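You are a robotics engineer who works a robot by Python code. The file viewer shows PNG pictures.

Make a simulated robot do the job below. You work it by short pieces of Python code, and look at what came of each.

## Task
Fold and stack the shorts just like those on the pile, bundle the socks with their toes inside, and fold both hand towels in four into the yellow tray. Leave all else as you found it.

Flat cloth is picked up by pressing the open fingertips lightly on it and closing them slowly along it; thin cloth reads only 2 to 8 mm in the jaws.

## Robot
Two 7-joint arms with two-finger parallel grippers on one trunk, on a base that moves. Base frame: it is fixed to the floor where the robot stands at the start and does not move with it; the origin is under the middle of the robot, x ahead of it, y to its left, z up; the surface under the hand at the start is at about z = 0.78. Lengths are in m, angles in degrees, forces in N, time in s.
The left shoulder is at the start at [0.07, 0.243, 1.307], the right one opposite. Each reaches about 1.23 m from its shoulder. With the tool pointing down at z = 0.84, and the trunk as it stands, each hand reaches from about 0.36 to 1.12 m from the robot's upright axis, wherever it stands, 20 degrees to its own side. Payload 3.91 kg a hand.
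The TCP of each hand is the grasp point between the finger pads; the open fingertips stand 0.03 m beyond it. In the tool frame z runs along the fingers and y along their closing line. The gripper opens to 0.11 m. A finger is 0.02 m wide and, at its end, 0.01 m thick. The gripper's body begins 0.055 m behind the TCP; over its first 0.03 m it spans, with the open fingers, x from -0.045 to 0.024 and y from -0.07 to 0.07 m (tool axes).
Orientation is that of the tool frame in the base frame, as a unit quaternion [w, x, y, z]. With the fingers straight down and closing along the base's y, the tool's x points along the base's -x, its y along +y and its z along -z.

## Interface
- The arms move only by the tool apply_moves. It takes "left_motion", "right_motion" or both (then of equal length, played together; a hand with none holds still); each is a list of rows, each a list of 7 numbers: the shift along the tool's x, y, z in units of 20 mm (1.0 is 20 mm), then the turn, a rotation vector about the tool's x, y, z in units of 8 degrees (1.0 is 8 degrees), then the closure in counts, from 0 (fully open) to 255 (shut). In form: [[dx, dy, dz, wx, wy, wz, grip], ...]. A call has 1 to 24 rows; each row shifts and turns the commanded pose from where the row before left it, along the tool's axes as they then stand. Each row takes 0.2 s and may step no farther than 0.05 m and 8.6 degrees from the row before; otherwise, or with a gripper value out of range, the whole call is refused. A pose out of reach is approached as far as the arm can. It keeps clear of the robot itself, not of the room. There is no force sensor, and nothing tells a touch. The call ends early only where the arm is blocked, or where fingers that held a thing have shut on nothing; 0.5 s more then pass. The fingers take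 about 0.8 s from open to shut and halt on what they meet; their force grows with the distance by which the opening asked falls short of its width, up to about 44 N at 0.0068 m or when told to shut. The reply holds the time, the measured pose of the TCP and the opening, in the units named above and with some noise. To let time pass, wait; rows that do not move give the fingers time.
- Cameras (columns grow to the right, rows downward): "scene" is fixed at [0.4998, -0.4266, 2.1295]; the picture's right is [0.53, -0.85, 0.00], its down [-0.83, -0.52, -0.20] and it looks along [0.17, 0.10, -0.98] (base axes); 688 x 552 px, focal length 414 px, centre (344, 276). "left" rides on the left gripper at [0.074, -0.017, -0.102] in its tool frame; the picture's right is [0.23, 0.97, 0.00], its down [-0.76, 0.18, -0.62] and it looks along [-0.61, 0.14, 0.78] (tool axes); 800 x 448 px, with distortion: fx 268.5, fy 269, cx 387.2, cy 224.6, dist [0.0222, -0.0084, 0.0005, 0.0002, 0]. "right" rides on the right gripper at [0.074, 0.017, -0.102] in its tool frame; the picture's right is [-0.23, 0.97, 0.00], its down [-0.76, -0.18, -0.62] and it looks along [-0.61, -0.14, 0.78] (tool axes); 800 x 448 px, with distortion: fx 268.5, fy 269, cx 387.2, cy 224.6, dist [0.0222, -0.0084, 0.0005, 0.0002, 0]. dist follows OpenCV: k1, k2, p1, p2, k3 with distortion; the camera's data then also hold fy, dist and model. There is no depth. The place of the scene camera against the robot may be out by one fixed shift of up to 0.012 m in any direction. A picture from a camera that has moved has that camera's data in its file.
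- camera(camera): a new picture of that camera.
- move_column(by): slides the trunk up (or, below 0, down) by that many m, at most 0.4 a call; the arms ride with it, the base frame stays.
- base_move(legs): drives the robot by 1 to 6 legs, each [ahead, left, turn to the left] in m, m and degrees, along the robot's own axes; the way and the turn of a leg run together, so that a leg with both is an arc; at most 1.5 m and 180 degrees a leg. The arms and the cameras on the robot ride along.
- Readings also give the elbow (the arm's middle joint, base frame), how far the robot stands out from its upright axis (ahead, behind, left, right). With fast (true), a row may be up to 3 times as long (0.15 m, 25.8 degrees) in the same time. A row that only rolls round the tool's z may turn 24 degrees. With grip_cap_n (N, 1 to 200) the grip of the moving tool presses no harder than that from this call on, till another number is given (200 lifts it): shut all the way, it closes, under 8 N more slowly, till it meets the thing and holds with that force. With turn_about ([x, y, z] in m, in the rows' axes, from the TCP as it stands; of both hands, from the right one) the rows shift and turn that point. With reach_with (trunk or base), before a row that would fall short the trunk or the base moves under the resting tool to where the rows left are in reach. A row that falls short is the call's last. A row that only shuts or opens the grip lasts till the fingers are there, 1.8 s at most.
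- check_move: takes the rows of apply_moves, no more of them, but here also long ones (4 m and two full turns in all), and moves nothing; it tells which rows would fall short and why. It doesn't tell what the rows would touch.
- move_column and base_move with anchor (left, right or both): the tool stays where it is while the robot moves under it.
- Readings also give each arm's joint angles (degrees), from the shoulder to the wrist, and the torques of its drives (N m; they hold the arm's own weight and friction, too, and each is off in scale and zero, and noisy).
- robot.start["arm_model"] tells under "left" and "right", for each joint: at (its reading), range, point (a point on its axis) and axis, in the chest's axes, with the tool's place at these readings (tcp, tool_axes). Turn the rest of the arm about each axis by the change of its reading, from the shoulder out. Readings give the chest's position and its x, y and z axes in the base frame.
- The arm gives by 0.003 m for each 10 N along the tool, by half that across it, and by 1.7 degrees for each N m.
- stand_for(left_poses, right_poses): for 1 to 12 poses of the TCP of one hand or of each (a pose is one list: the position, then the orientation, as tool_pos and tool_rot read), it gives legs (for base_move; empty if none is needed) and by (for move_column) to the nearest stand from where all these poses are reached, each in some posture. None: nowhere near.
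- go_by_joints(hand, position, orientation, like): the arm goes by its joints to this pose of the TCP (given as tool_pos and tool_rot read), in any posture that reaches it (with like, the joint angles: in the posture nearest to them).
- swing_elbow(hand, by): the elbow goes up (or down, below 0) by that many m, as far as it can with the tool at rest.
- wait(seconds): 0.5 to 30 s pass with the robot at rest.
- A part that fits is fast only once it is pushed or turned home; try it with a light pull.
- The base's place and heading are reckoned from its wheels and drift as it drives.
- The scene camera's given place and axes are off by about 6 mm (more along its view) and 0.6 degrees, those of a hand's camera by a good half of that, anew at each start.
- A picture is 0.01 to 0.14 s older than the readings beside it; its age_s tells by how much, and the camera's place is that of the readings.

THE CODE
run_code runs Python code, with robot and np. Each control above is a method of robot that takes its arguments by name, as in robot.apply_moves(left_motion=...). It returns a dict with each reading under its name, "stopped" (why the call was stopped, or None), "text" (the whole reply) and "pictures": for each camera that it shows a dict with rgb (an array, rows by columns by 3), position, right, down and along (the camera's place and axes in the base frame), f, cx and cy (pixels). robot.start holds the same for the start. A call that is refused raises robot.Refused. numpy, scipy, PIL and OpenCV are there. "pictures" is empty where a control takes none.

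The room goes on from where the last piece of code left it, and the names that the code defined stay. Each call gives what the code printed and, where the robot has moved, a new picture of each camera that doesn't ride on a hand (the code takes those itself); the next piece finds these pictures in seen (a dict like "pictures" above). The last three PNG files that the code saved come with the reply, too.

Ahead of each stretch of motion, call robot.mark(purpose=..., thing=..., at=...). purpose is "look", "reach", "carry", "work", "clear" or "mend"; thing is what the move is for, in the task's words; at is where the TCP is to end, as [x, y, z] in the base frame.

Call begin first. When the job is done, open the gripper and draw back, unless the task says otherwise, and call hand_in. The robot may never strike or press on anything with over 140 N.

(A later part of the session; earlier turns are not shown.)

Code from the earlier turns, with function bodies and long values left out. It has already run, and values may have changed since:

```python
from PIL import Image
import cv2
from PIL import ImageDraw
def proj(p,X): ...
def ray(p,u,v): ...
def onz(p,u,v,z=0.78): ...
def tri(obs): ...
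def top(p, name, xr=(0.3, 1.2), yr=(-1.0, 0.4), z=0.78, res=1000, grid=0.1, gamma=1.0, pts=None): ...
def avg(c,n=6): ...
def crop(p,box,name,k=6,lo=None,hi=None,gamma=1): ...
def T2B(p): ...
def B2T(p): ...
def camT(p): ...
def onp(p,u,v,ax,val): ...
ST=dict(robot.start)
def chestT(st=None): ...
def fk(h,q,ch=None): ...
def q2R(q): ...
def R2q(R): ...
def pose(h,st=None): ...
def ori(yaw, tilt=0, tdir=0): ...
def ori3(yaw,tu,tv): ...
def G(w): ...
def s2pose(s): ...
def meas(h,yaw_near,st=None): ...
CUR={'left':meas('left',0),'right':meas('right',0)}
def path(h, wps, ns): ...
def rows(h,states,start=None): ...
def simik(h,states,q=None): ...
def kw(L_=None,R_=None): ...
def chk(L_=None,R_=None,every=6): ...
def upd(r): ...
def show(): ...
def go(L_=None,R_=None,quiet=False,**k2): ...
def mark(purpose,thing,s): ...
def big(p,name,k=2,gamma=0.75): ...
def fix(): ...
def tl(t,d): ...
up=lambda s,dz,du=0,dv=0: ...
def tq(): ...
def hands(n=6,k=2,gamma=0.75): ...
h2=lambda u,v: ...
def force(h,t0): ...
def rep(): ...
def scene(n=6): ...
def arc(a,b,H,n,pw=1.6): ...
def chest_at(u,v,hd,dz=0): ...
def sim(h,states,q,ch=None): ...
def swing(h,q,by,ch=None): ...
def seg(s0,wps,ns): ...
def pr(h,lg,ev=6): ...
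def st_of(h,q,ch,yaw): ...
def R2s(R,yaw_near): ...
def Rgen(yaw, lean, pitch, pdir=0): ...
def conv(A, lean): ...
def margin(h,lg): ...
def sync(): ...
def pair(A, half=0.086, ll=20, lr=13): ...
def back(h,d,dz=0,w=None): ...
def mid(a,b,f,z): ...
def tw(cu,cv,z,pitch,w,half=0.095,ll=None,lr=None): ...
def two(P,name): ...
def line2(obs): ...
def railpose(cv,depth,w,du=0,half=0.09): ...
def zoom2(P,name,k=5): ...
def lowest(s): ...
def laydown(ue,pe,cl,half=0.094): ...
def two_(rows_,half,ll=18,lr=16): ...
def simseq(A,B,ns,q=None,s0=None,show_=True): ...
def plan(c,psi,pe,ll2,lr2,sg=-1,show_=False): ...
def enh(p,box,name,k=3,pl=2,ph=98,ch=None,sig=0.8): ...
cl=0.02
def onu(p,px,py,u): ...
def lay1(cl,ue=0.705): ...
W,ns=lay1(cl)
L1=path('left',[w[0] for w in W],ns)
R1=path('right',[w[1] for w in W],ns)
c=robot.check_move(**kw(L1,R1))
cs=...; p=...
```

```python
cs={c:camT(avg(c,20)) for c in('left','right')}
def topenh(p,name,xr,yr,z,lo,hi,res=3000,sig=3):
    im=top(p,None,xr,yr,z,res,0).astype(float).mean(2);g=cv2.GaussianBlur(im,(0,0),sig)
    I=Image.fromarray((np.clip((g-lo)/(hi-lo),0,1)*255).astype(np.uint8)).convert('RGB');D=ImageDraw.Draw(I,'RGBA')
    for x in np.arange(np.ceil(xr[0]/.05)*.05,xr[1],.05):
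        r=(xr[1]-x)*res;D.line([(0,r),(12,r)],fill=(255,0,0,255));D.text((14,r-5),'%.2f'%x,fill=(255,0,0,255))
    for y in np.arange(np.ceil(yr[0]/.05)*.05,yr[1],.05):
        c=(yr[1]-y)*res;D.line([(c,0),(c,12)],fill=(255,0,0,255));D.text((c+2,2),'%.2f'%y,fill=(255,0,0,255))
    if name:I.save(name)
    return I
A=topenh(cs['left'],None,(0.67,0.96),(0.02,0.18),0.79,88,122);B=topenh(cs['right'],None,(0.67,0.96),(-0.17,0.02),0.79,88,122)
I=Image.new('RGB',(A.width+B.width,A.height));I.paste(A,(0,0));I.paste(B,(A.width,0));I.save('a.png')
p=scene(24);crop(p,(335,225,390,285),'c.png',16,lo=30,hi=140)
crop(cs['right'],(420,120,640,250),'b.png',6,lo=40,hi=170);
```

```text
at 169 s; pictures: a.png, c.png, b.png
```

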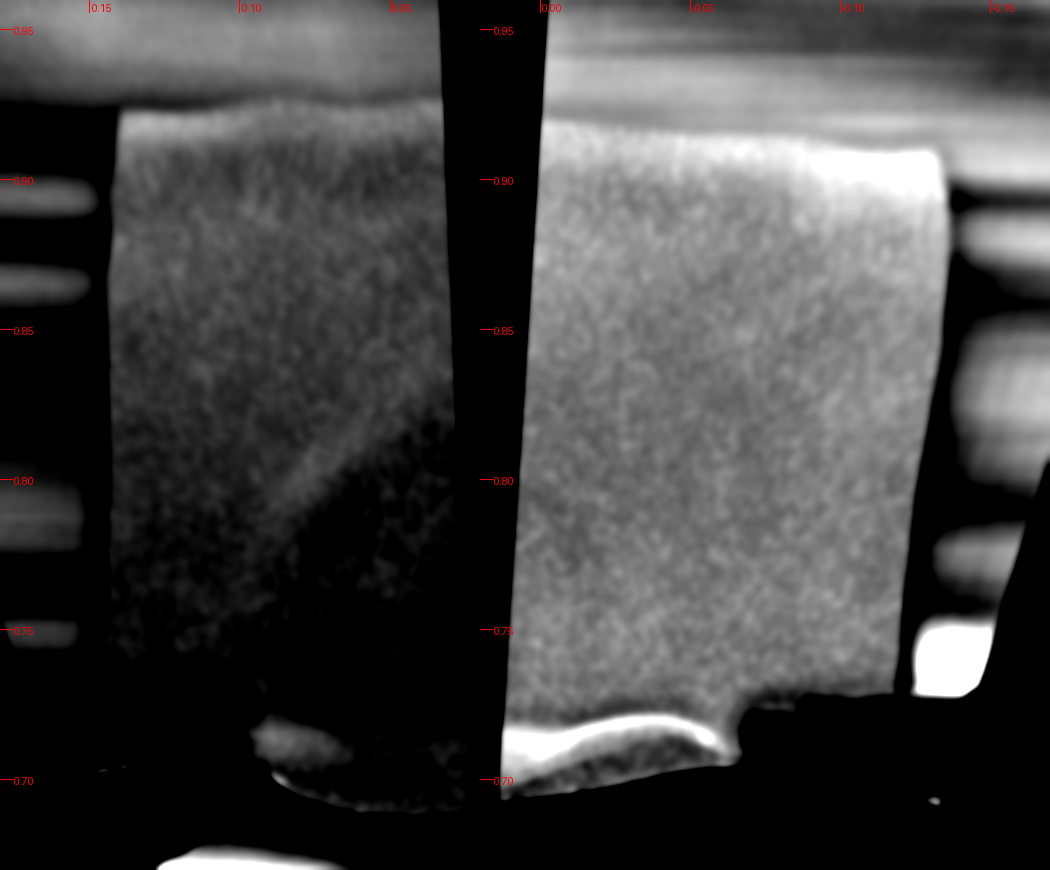

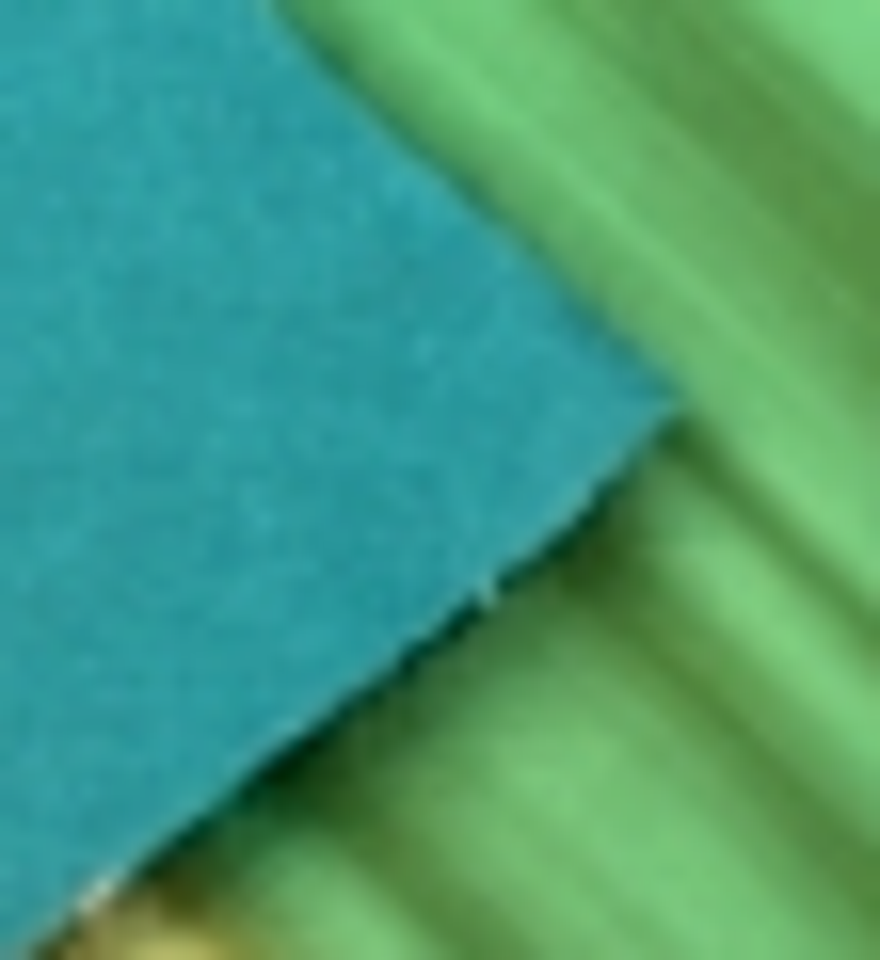

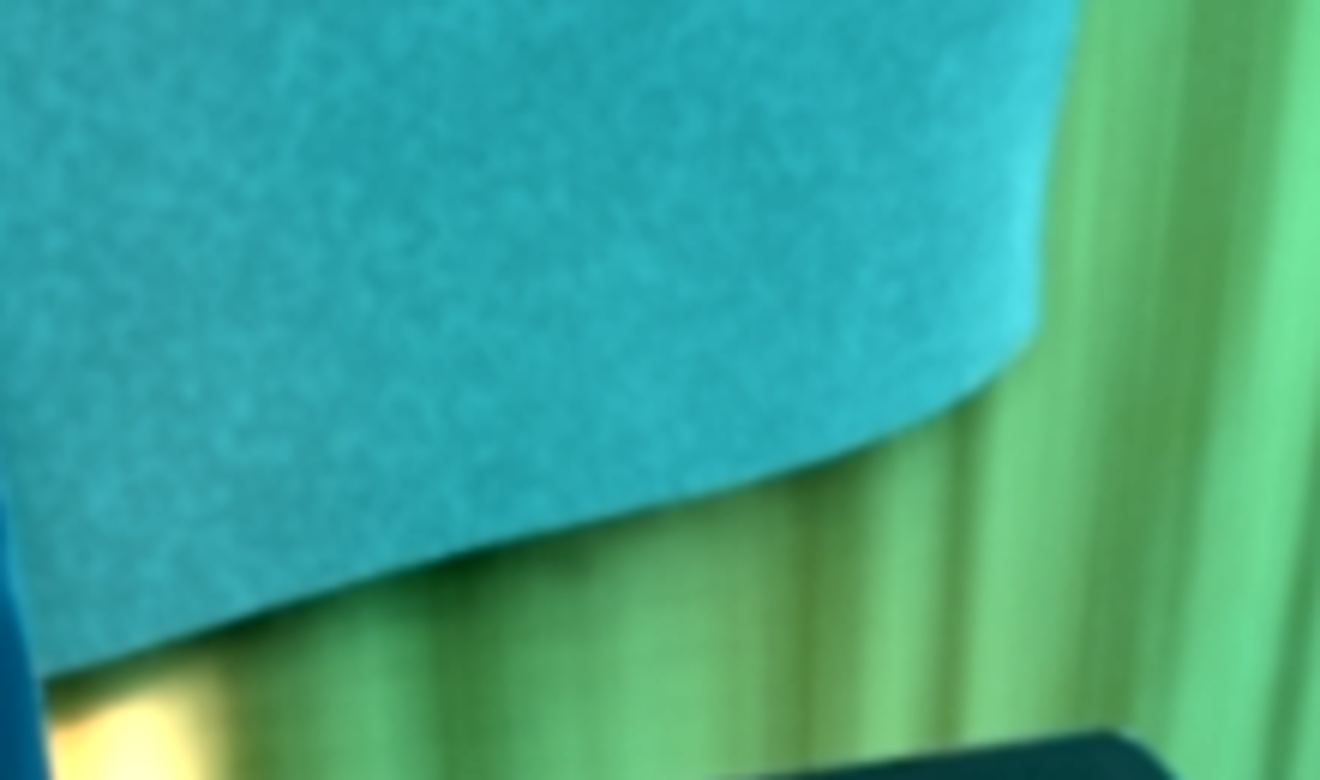

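```python
def f2(cu,cv,z,psi,pitch,w,half=0.075,ll=16,lr=22):
    a,b=two_([[cu,cv,z,psi,pitch,w]],half,ll,lr);return a[0],b[0]
W=[tw(0.697,cl,0.799,29,0.022,0.094),tw(0.672,cl,0.801,25,0.032,0.094),tw(0.668,cl,0.83,20,0.04,0.094),
   f2(0.735,0.016,0.875,48,8,0.055,0.088,17,19),f2(0.797,0.012,0.835,-3,0,0.062)]
ns=[3,3,3,7,8]
L1=path('left',[w[0] for w in W],ns);R1=path('right',[w[1] for w in W],ns)
chk(L1,R1,6);print(min(lowest(s)[1] for s in L1),min(lowest(s)[1] for s in R1))
```

```text
left_motion 24 max step 0.02762278230613351 8.019380432704306
right_motion 24 max step 0.017038015360879115 8.005915655549638
every row is in reach
left 5 [  68.   55. -107.  127. -150.   54.    5.] [0.52 0.65 1.17] 0.0
left 11 [  81.   52. -109.  121. -116.   52.  -22.] [0.55 0.63 1.23] 0.0
left 17 [  85.   40. -107.   98.  -80.   61.  -87.] [0.62 0.54 1.25] 0.0
left 23 [  83.   24. -109.   78.  -78.   77. -126.] [0.68 0.39 1.23] 0.0
right 5 [  44.   42.  -76.  121. -145.   67.  -22.] [ 0.37 -0.59  1.01] 0.0
right 11 [  46.   40.  -71.  123. -136.   77.  -10.] [ 0.39 -0.57  1.01] 0.0
right 17 [  42.   31.  -64.  121. -142.   93.   30.] [ 0.41 -0.51  0.96] 0.0
right 23 [  36.   19.  -61.  112. -157.  100.   62.] [ 0.41 -0.4   0.9 ] 0.0
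0.7857 0.786
at 169 s; pictures: scene
```

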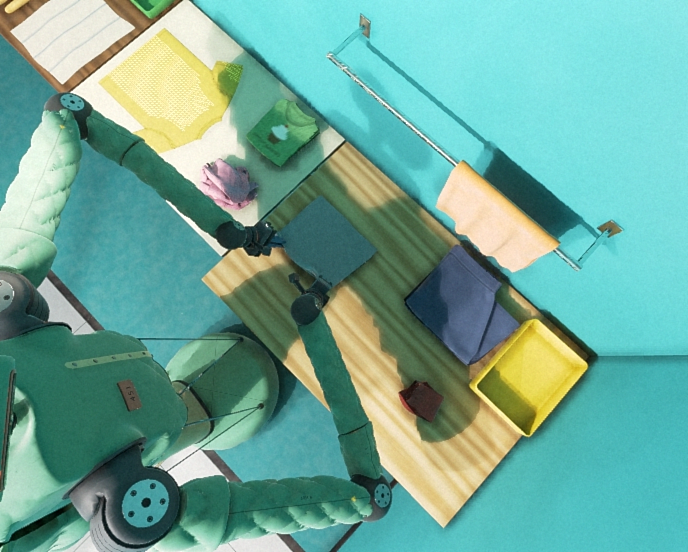

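```python
def f2(cu,cv,z,psi,pitch,w,half=0.075,ll=18,lr=20):
    a,b=two_([[cu,cv,z,psi,pitch,w]],half,ll,lr);return a[0],b[0]
W[-1]=f2(0.797,0.012,0.835,-3,0,0.062)
L1=path('left',[w[0] for w in W],ns);R1=path('right',[w[1] for w in W],ns)
c=robot.check_move(**kw(L1,R1));print(c['text'])
if 'every row' in c['text']:
    mark('reach','grey hand towel: centre line for the second fold',L1[-1])
    r=go(L1,R1)
    cs=hands(8);p=scene(10)
    top(p,'c.png',(0.6,1.05),(-0.2,0.22),0.785,2000,0.05,0.7)
```

```text
every row is in reach
left tip [  0.8734   0.005    0.8352  -2.9279 -17.8517   0.8617   0.0622] err mm [ 1.5 -3.1  0.2] elbow [0.68 0.4  1.23] q [  83.   25. -107.   79.  -77.   79. -125.]
right tip [   0.7214    0.0153    0.8359 -183.0893   19.7342   -1.0859    0.0605] err mm [-0.7 -0.6  0.9] elbow [ 0.47 -0.44  0.97] q [  48.   23.  -73.  113. -147.   97.   73.]
at 175 s; pictures: scene, a.png, b.png, c.png
```

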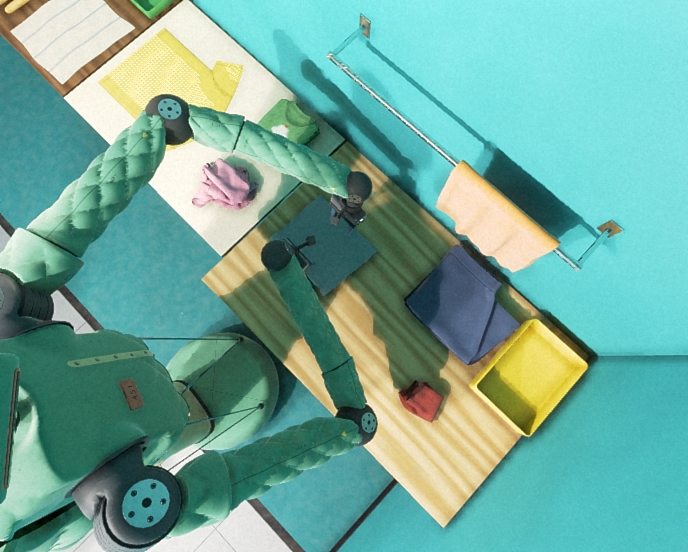

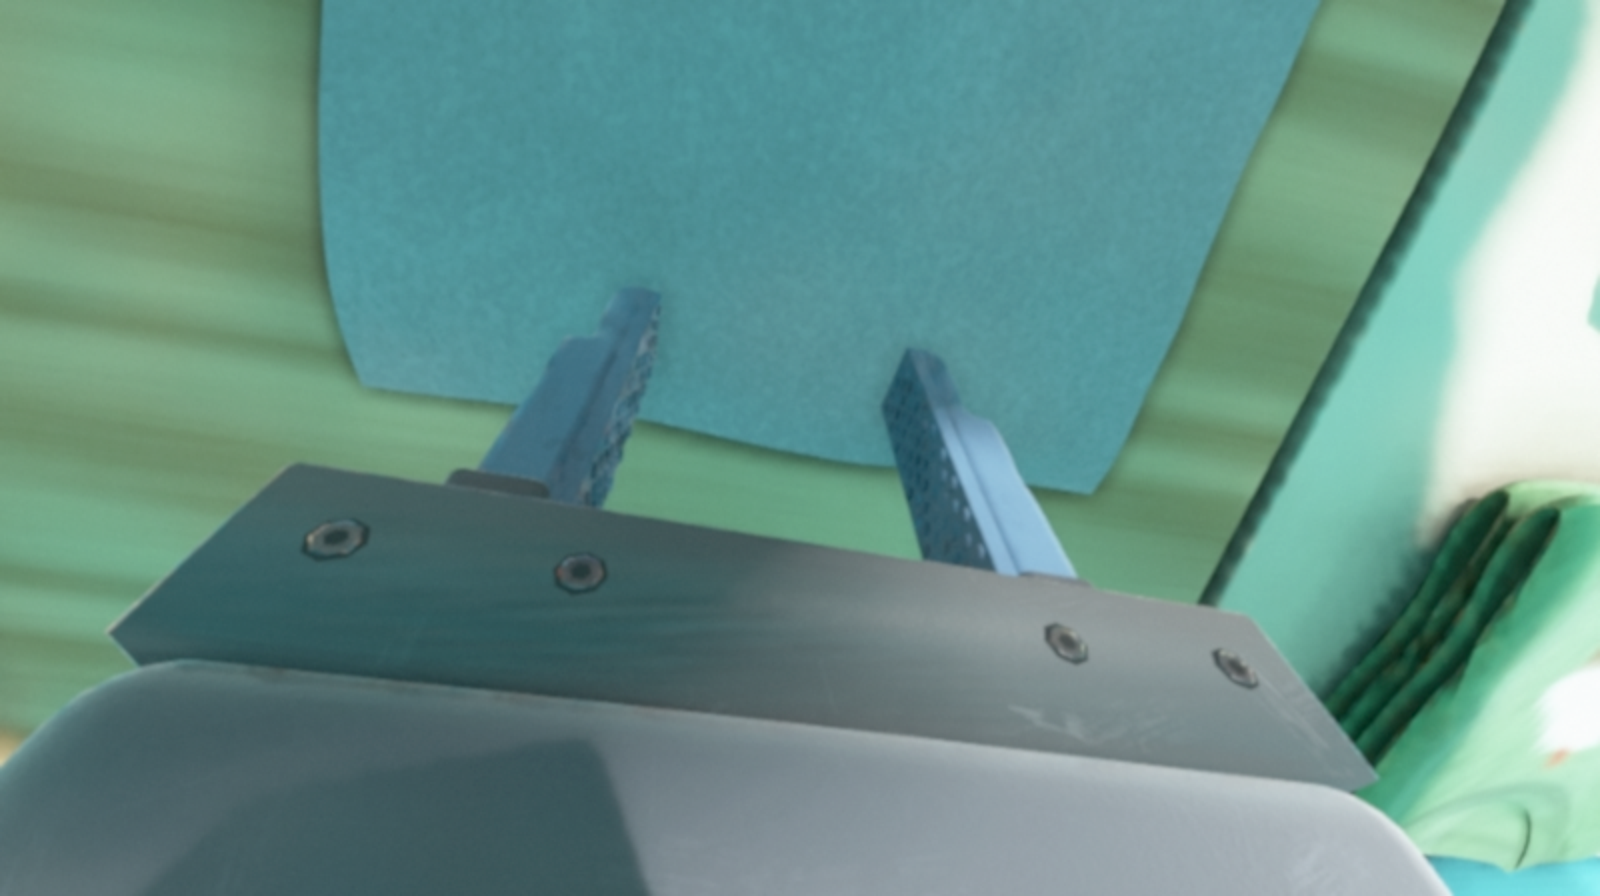

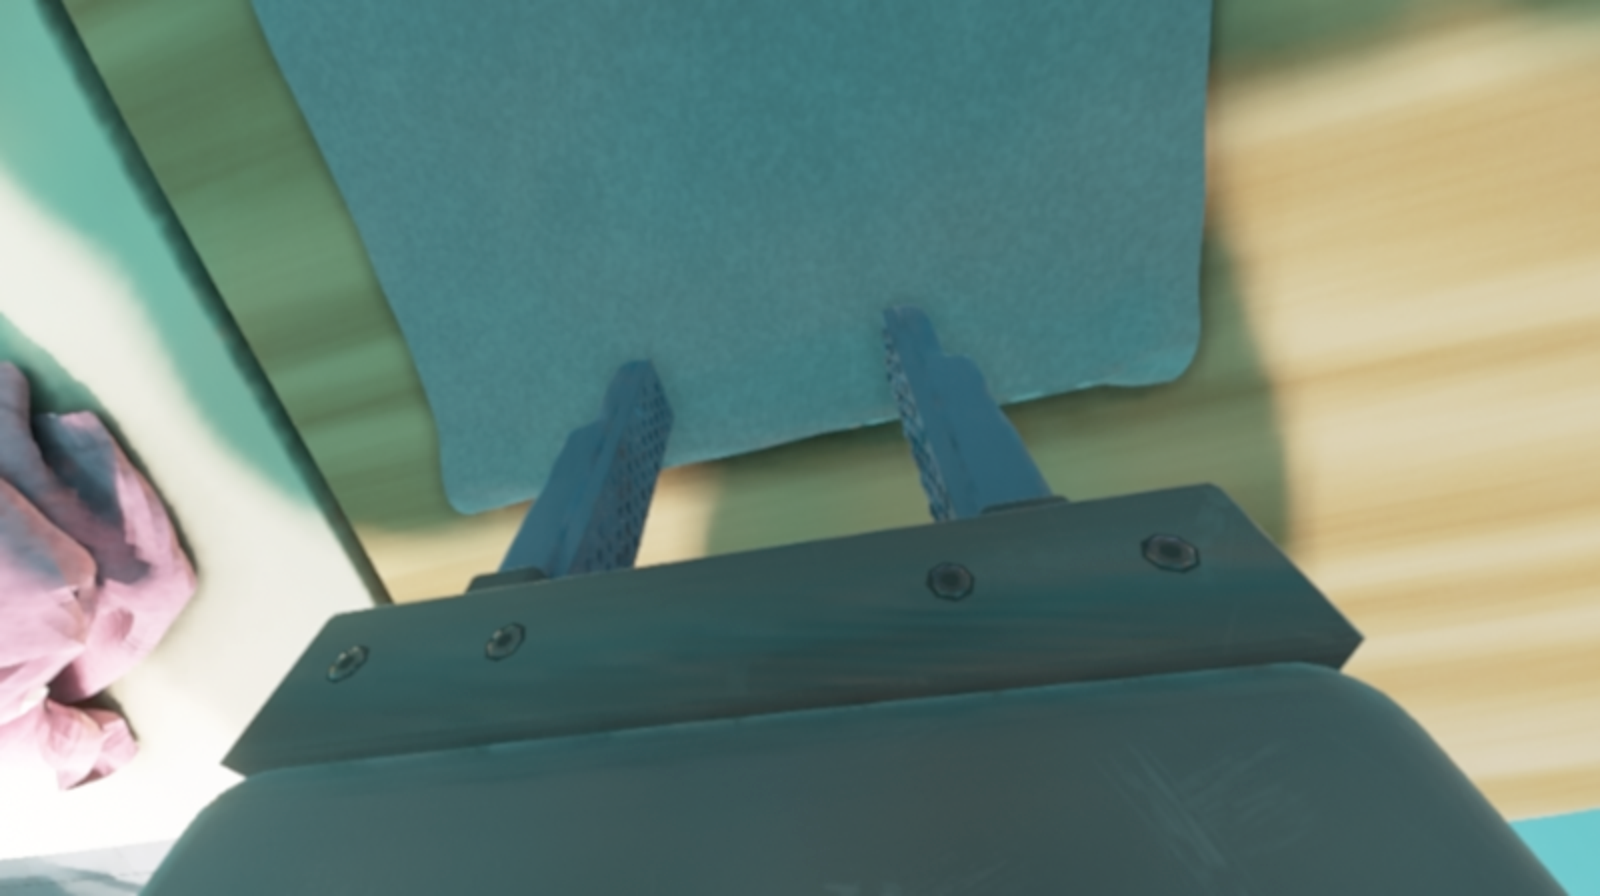

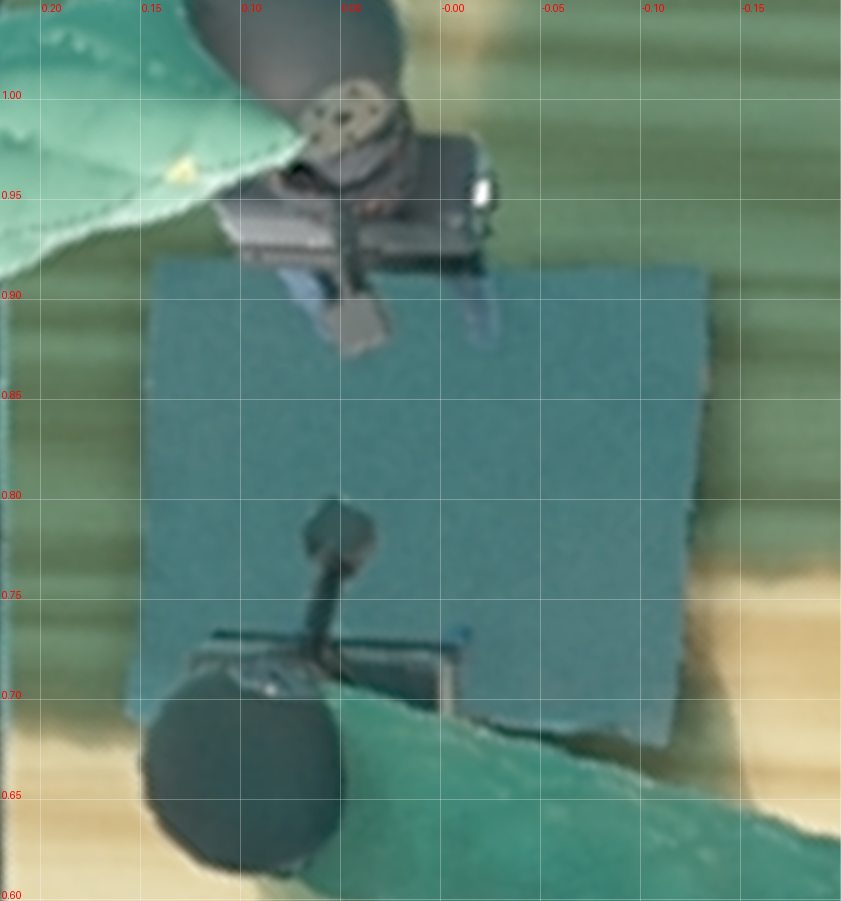

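```python
for h,pts in (('left',[(361,385),(330,290),(319,150),(321,5),(1091,492),(1150,385),(1235,195),(1318,5),(760,445)]),('right',[(1190,372),(1200,300),(1207,150),(1212,5),(455,512),(430,410),(345,205),(250,5),(780,442)])):
    print(h,[onz(cs[h],*h2(*q),0.79).round(3)[:2].tolist() for q in pts])
```

```text
left [[0.91, -0.132], [0.879, -0.138], [0.839, -0.137], [0.802, -0.132], [0.914, 0.148], [0.868, 0.154], [0.8, 0.155], [0.746, 0.156], [0.913, 0.009]]
right [[0.676, -0.118], [0.7, -0.121], [0.745, -0.125], [0.782, -0.127], [0.69, 0.168], [0.733, 0.157], [0.807, 0.152], [0.868, 0.151], [0.686, 0.026]]
at 175 s; pictures: none, as the robot has not moved
```

```python
t0={h:np.array(ST[h+'_joint torques']) for h in CUR}
a,b=f2(0.793,0.013,0.7868,-3.9,0,0.062);a[1]+=0.002;b[2]-=0.0003
L1=path('left',[up(a,0.012),up(a,0.003),a],[3,2,2]);R1=path('right',[up(b,0.012),up(b,0.003),b],[3,2,2])
mark('reach','grey hand towel: centre line',a)
r=go(L1,R1);rep()
```

```text
left tip [  0.8694   0.0069   0.7894  -3.9782 -18.0727   1.1231   0.0619] err mm [ 1.6 -3.   2.6] elbow [0.68 0.38 1.21] q [  80.   23. -109.   76.  -78.   76. -128.]
right tip [   0.7173    0.0179    0.7893 -183.5503   19.7275   -1.2795    0.0605] err mm [-0.9 -0.2  2.8] elbow [ 0.45 -0.44  0.95] q [  45.   23.  -75.  110. -150.   93.   74.]
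left cmd z 0.7868 meas z 0.7894 err [ 1.6 -3.   2.6] F [-1.9  1.3  6.6] w 0.0619
right cmd z 0.7865 meas z 0.7893 err [-0.9 -0.2  2.8] F [2.3 1.1 4.8] w 0.0605
at 176 s; pictures: scene
```

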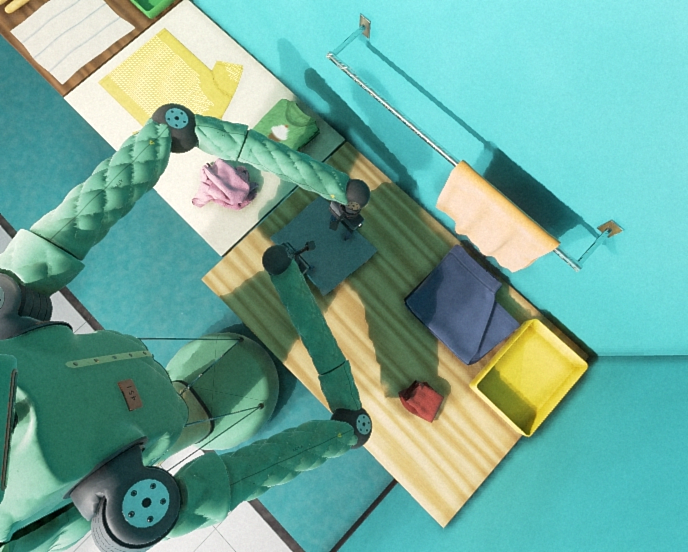

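```python
a=CUR['left'].copy();b=CUR['right'].copy();a[6]=0;b[6]=0;a[2]+=0.0007;b[2]+=0.0007
L1=path('left',[a],[11]);R1=path('right',[b],[11])
mark('work','pinch the grey hand towel along its centre line',a)
r=go(L1,R1);rep();cs=hands(6)
```

```text
left tip [  0.8698   0.0068   0.79    -4.2078 -17.9524   1.1671   0.0087] err mm [ 2.  -3.1  2.5] elbow [0.68 0.38 1.21] q [  80.   23. -109.   76.  -78.   76. -128.]
right tip [   0.7171    0.0177    0.7899 -184.0273   19.8431   -1.3538    0.0084] err mm [-1.1 -0.4  2.7] elbow [ 0.45 -0.44  0.95] q [  45.   23.  -75.  110. -150.   93.   74.]
left cmd z 0.7875 meas z 0.7900 err [ 2.  -3.1  2.5] F [-1.4  1.   5.7] w 0.0087
right cmd z 0.7872 meas z 0.7899 err [-1.1 -0.4  2.7] F [ 3.5 -0.8  3.2] w 0.0084
at 181 s; pictures: scene, a.png, b.png
```

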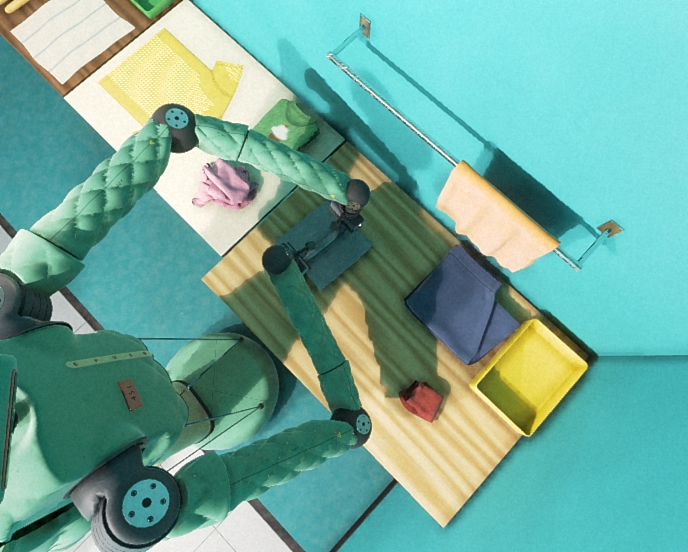

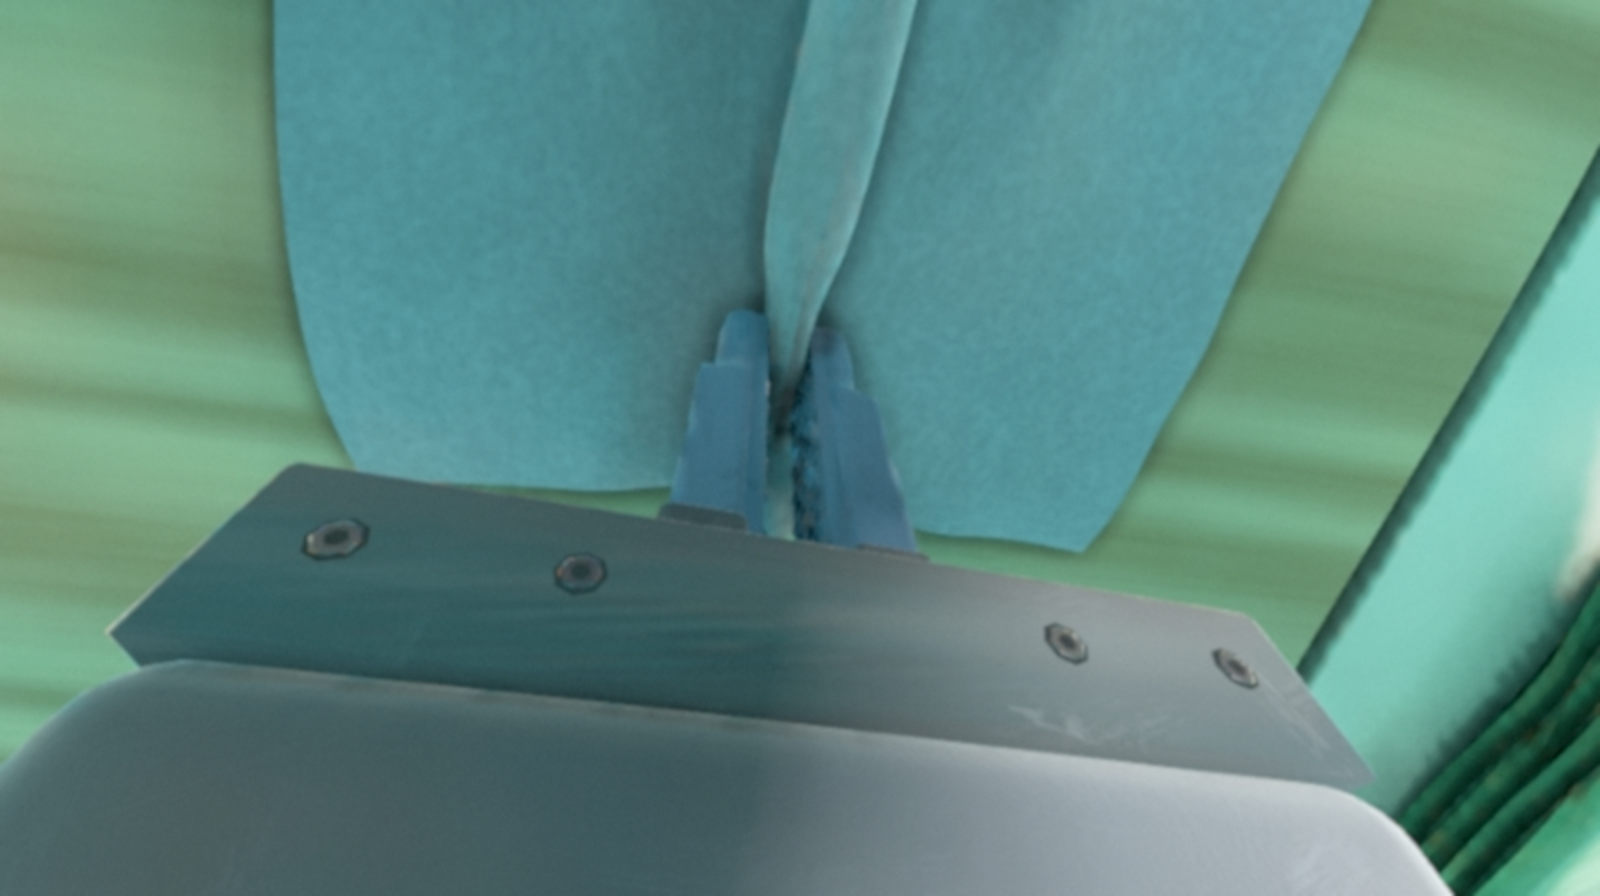

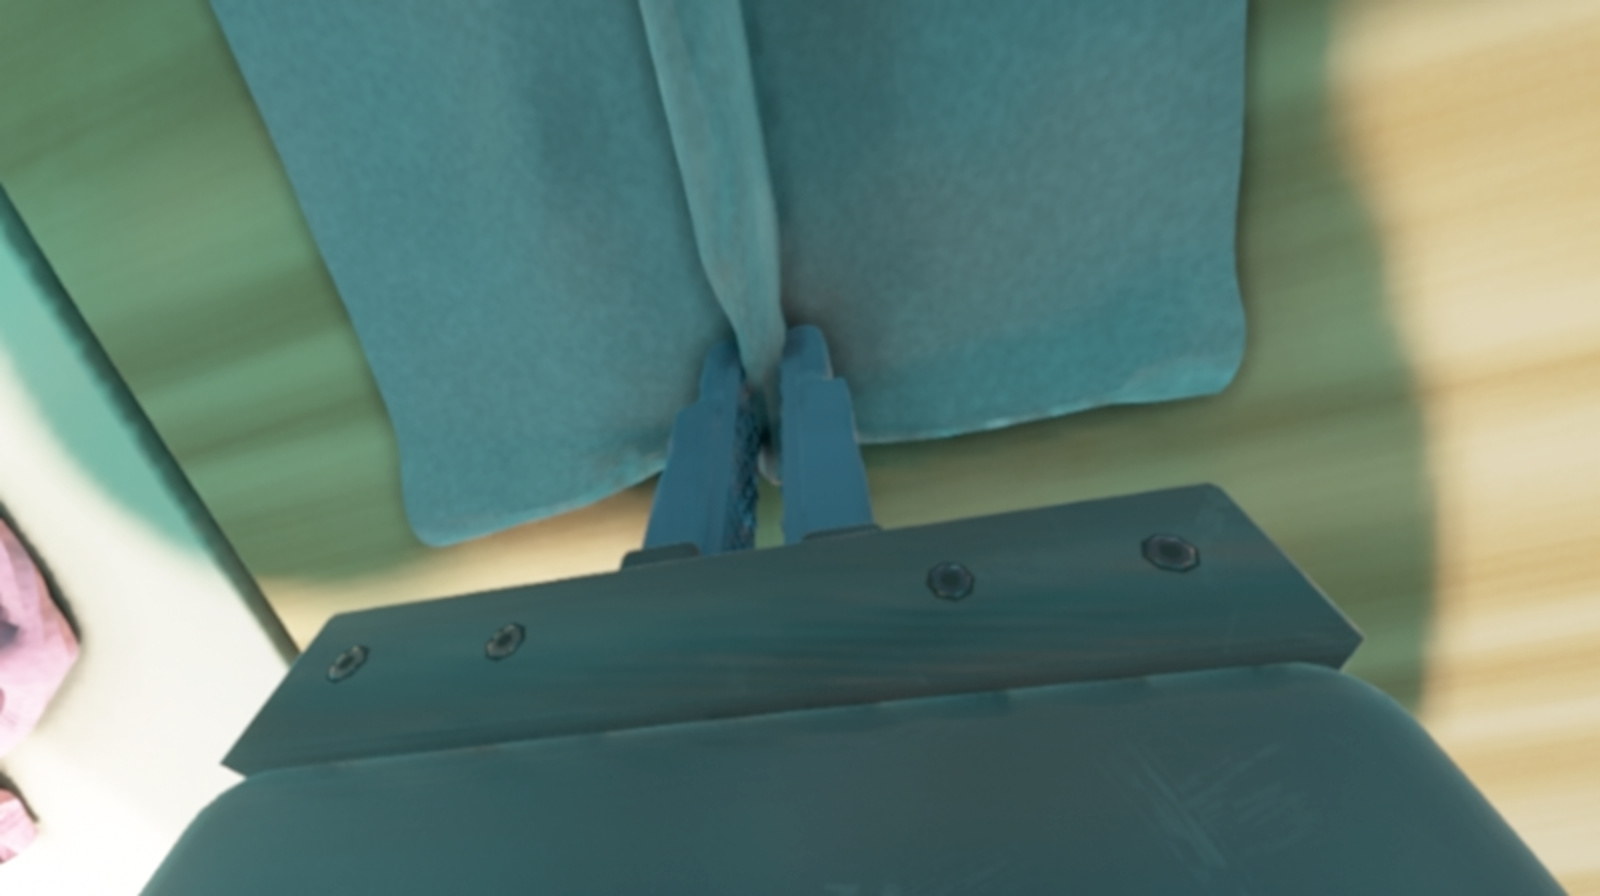

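```python
W=[f2(0.793,0.015,0.83,-3.5,0,0),f2(0.795,0.028,0.885,-2,0,0),f2(0.797,0.045,0.922,0,-4,0)];ns=[4,4,4]
L1=path('left',[w[0] for w in W],ns);R1=path('right',[w[1] for w in W],ns)
W2=[f2(0.797,0.018,0.89,0,-8,0),f2(0.797,-0.035,0.868,0,-15,0),f2(0.797,-0.088,0.835,0,-24,0),f2(0.797,-0.13,0.806,0,-31,0)];ns2=[3,4,5,5]
o=simseq([w[0] for w in W+W2],[w[1] for w in W+W2],ns+ns2)
c=robot.check_move(**kw(L1,R1));print(c['text'])
if 'every row' in c['text']:
    mark('work','fold the grey hand towel in four',L1[-1])
    r=go(L1,R1);cs=hands(6);p=scene(8);crop(p,(270,160,400,300),'c.png',6,gamma=0.7)
```

```text
left margin [81. 19. 30. 47. 85. 16. 44.] elbow zmin 1.20 vmin 0.13 err 0.000 maxdq 3
       [ 0.87  0.01  0.83 -3.5 ] [  83.   24. -108.   78.  -77.   79. -127.] [0.68 0.39 1.23] 0.0
       [ 0.87  0.03  0.88 -2.  ] [  86.   27. -107.   81.  -76.   81. -125.] [0.68 0.42 1.26] 0.0
       [0.87 0.04 0.92 0.63] [  89.   28. -108.   83.  -75.   85. -121.] [0.68 0.43 1.28] 0.0
       [0.87 0.02 0.89 1.27] [  88.   23. -109.   79.  -76.   85. -119.] [0.69 0.39 1.27] 0.0
       [ 0.87 -0.04  0.87  2.39] [  86.   15. -111.   72.  -77.   89. -116.] [0.7  0.31 1.26] 0.0
       [ 0.87 -0.09  0.84  3.86] [  84.    5. -115.   61.  -78.   94. -115.] [0.7  0.21 1.23] 0.0
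       [ 0.87 -0.13  0.81  5.03] [  81.   -4. -117.   49.  -79.   99. -116.] [0.68 0.13 1.2 ] 0.0
   right margin [99. 44. 73. 26. 15. 15. 99.] elbow zmin 0.95 vmin -0.60 err 0.000 maxdq 3
       [   0.72    0.02    0.83 -183.5 ] [  47.   23.  -73.  112. -147.   96.   73.] [ 0.47 -0.44  0.96] 0.0
       [   0.72    0.03    0.88 -182.  ] [  50.   22.  -71.  114. -144.  100.   73.] [ 0.49 -0.43  0.98] 0.0
       [   0.72    0.04    0.92 -180.71] [  51.   21.  -68.  115. -141.   99.   72.] [ 0.5  -0.43  0.99] 0.0
       [   0.72    0.02    0.89 -181.41] [  47.   25.  -67.  116. -141.   92.   70.] [ 0.46 -0.46  0.98] 0.0
       [   0.72   -0.04    0.87 -182.66] [  43.   33.  -64.  118. -138.   82.   67.] [ 0.41 -0.52  0.97] 0.0
       [   0.72   -0.09    0.84 -184.29] [  37.   40.  -60.  117. -133.   68.   62.] [ 0.35 -0.57  0.97] 0.0
       [   0.72   -0.13    0.81 -185.6 ] [  33.   45.  -57.  114. -126.   57.   55.] [ 0.31 -0.6   0.98] 0.0
every row is in reach
left tip [  0.8737   0.0432   0.9225   0.3399 -18.0019   3.6945   0.0084] err mm [ 1.7 -1.8  0.5] elbow [0.67 0.43 1.29] q [  89.   29. -107.   84.  -76.   84. -121.]
right tip [   0.7216    0.0446    0.923  -180.519    19.8736    3.8862    0.0084] err mm [-0.4 -0.4  1. ] elbow [ 0.51 -0.44  1.01] q [  54.   22.  -72.  116. -139.   98.   75.]
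at 185 s; pictures: scene, a.png, b.png, c.png
```

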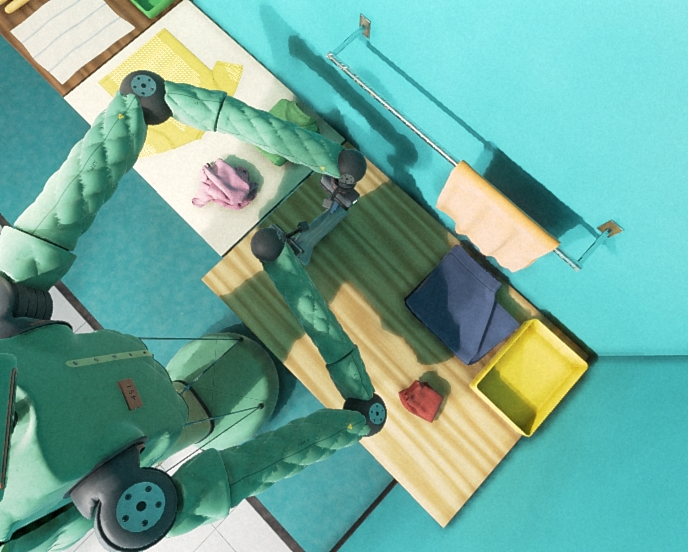

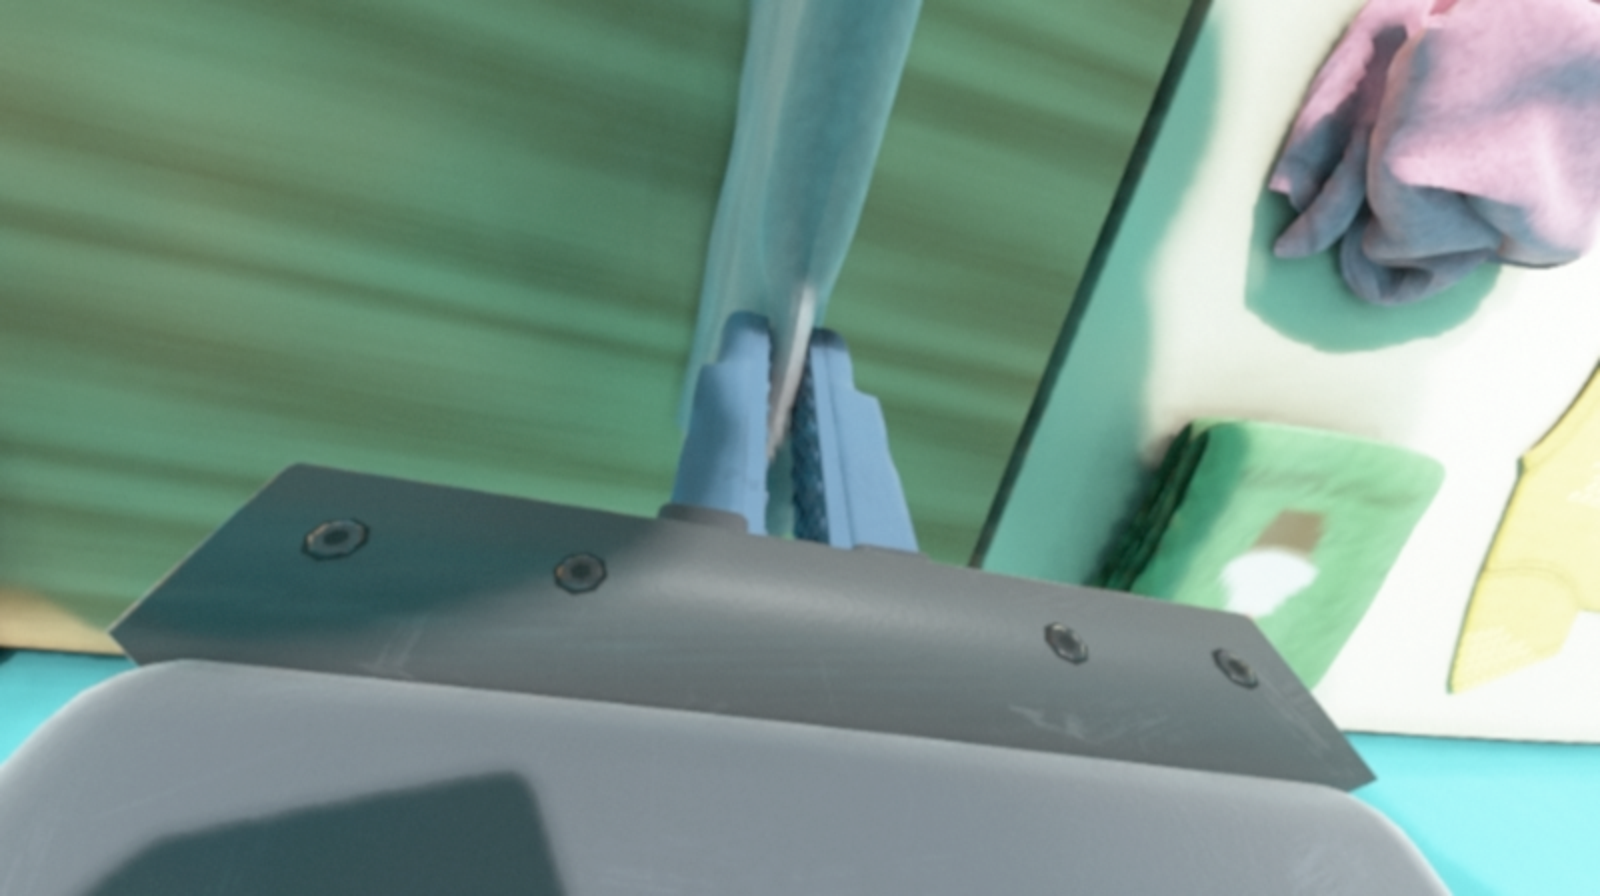

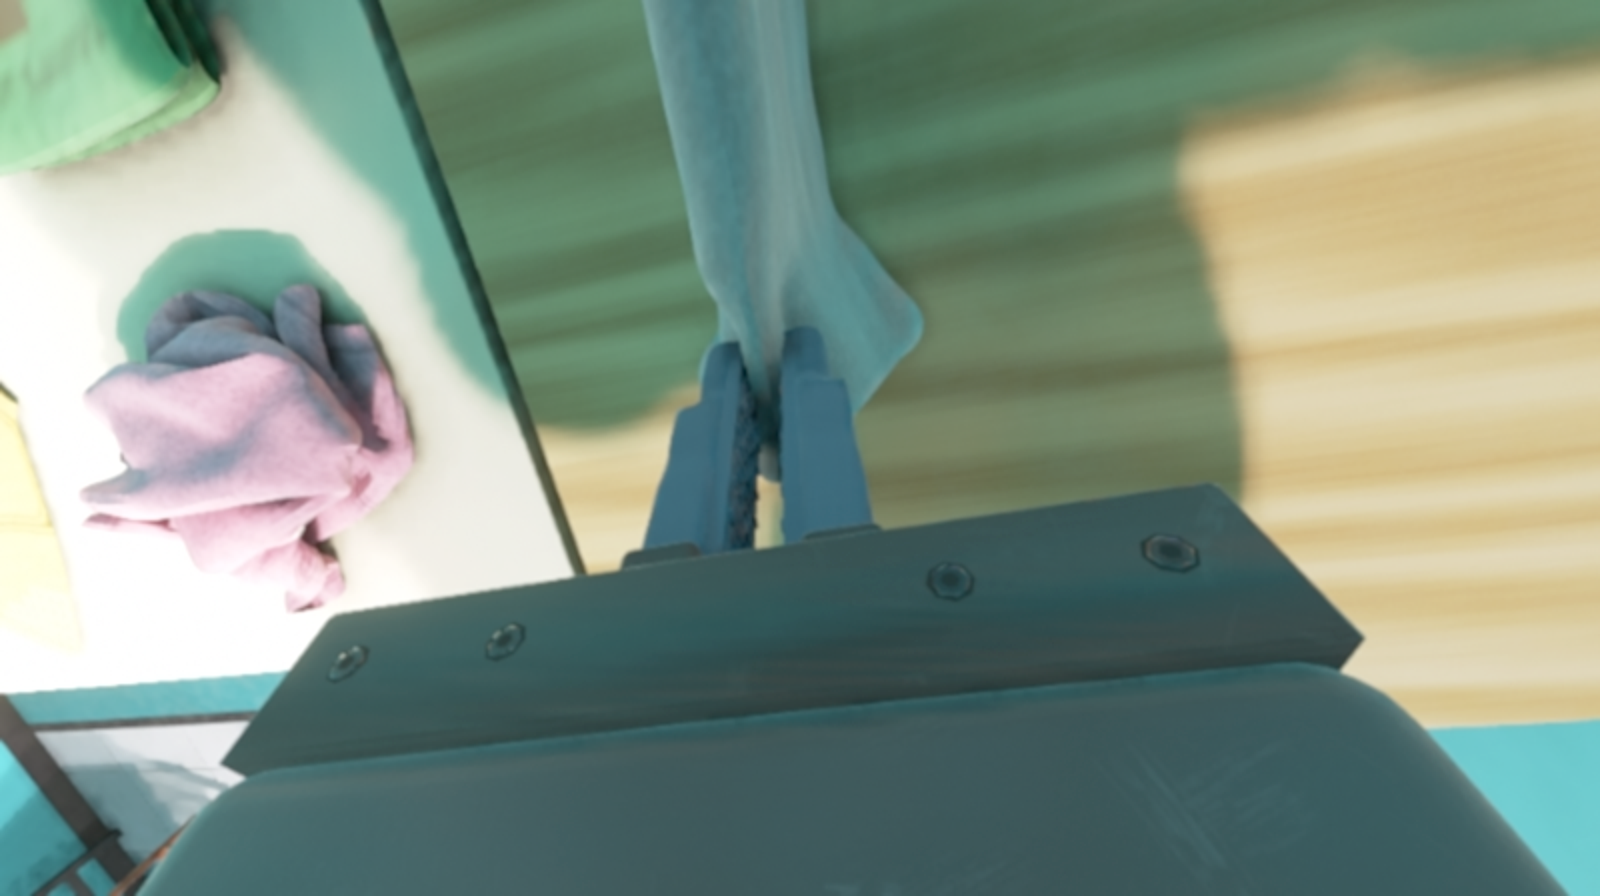

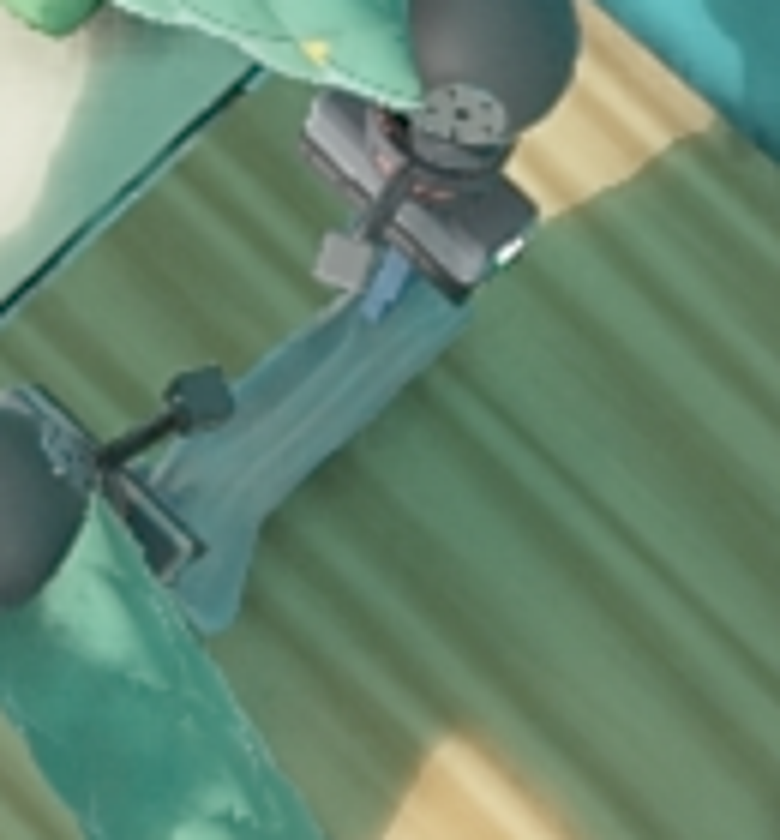

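```python
print(tri([(cs['right'],*h2(921,325)),(p,270+228/6-.4,160+625/6-.4)]) if True else None)
print([onz(cs['right'],*h2(*q),0.81).round(3).tolist() for q in [(921,325),(835,205),(810,10),(700,365)]])
for ve,pe in ((0.0,25),(-0.04,25),(-0.04,30),(-0.08,28)):
    W2=[f2(0.797,ve-0.17,0.922,0,2,0),f2(0.797,ve-0.148,0.89,0,pe*.25,0),f2(0.797,ve-0.095,0.868,0,pe*.5,0),f2(0.797,ve-0.042,0.835,0,pe*.78,0),f2(0.797,ve,0.806,0,pe,0),f2(0.797,ve+0.035,0.808,0,pe-5,0)]
    o=simseq([w[0] for w in W2],[w[1] for w in W2],[7,3,4,5,5,3],show_=False)
    print(ve,pe,[margin(h,o[h]) for h in o])
```

```text
(array([ 0.7126, -0.0066,  0.8179]), [0.0022761926705195615, 0.0022761926705194106])
[[0.71, -0.006, 0.81], [0.768, 0.024, 0.81], [0.84, 0.021, 0.81], [0.711, 0.103, 0.81]]
0.0 25 ['margin [82. 33. 41. 64. 89. 30. 32.] elbow zmin 1.16 vmin 0.26 err 0.000 maxdq 4', 'margin [116.  39.  62.  22.  13.   5. 100.] elbow zmin 0.99 vmin -0.60 err 0.000 maxdq 5']
-0.04 25 ['margin [82. 29. 41. 62. 90. 30. 34.] elbow zmin 1.15 vmin 0.22 err 0.000 maxdq 5', 'margin [117.  43.  63.  21.  12.   6. 100.] elbow zmin 0.99 vmin -0.63 err 0.000 maxdq 6']
-0.04 30 ['margin [82. 29. 41. 62. 89. 30. 30.] elbow zmin 1.14 vmin 0.22 err 0.000 maxdq 5', 'margin [116.  41.  61.  21.  11.   2. 100.] elbow zmin 1.00 vmin -0.63 err 0.000 maxdq 6']
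-0.08 28 ['margin [82. 24. 41. 57. 90. 30. 33.] elbow zmin 1.14 vmin 0.18 err 0.000 maxdq 6', 'margin [117.  46.  63.  21.  11.   5. 101.] elbow zmin 1.00 vmin -0.65 err 0.000 maxdq 7']
at 185 s; pictures: none, as the robot has not moved
```

```python
ve=0.01;pe=24
W2=[f2(0.797,ve-0.165,0.918,0,2,0),f2(0.797,ve-0.148,0.89,0,pe*.25,0),f2(0.797,ve-0.095,0.868,0,pe*.5,0),f2(0.797,ve-0.042,0.835,0,pe*.78,0),f2(0.797,ve,0.806,0,pe,0)];ns2=[8,3,4,5,4]
L1=path('left',[w[0] for w in W2],ns2);R1=path('right',[w[1] for w in W2],ns2)
c=robot.check_move(**kw(L1,R1));print(c['text'])
if 'every row' in c['text']:
    mark('work','lay the grey hand towel down folded in four',L1[-1])
    r=go(L1,R1);cs=hands(6);p=scene(8);top(p,'c.png',(0.6,1.05),(-0.2,0.22),0.795,2000,0.05,0.7)
```

```text
every row is in reach
left tip [  0.8741   0.0075   0.8064  -3.9764 -18.55   -23.1762   0.0084] err mm [ 2.1 -2.5  0.4] elbow [0.64 0.46 1.17] q [  74.   32.  -97.   80.  -71.   66. -139.]
right tip [   0.721     0.0104    0.8071 -175.6495   20.671   -22.8893    0.0081] err mm [-1.   0.4  1.1] elbow [ 0.59 -0.39  1.12] q [  70.   16. -103.  106. -136.  101.   84.]
at 191 s; pictures: scene, a.png, b.png, c.png
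```

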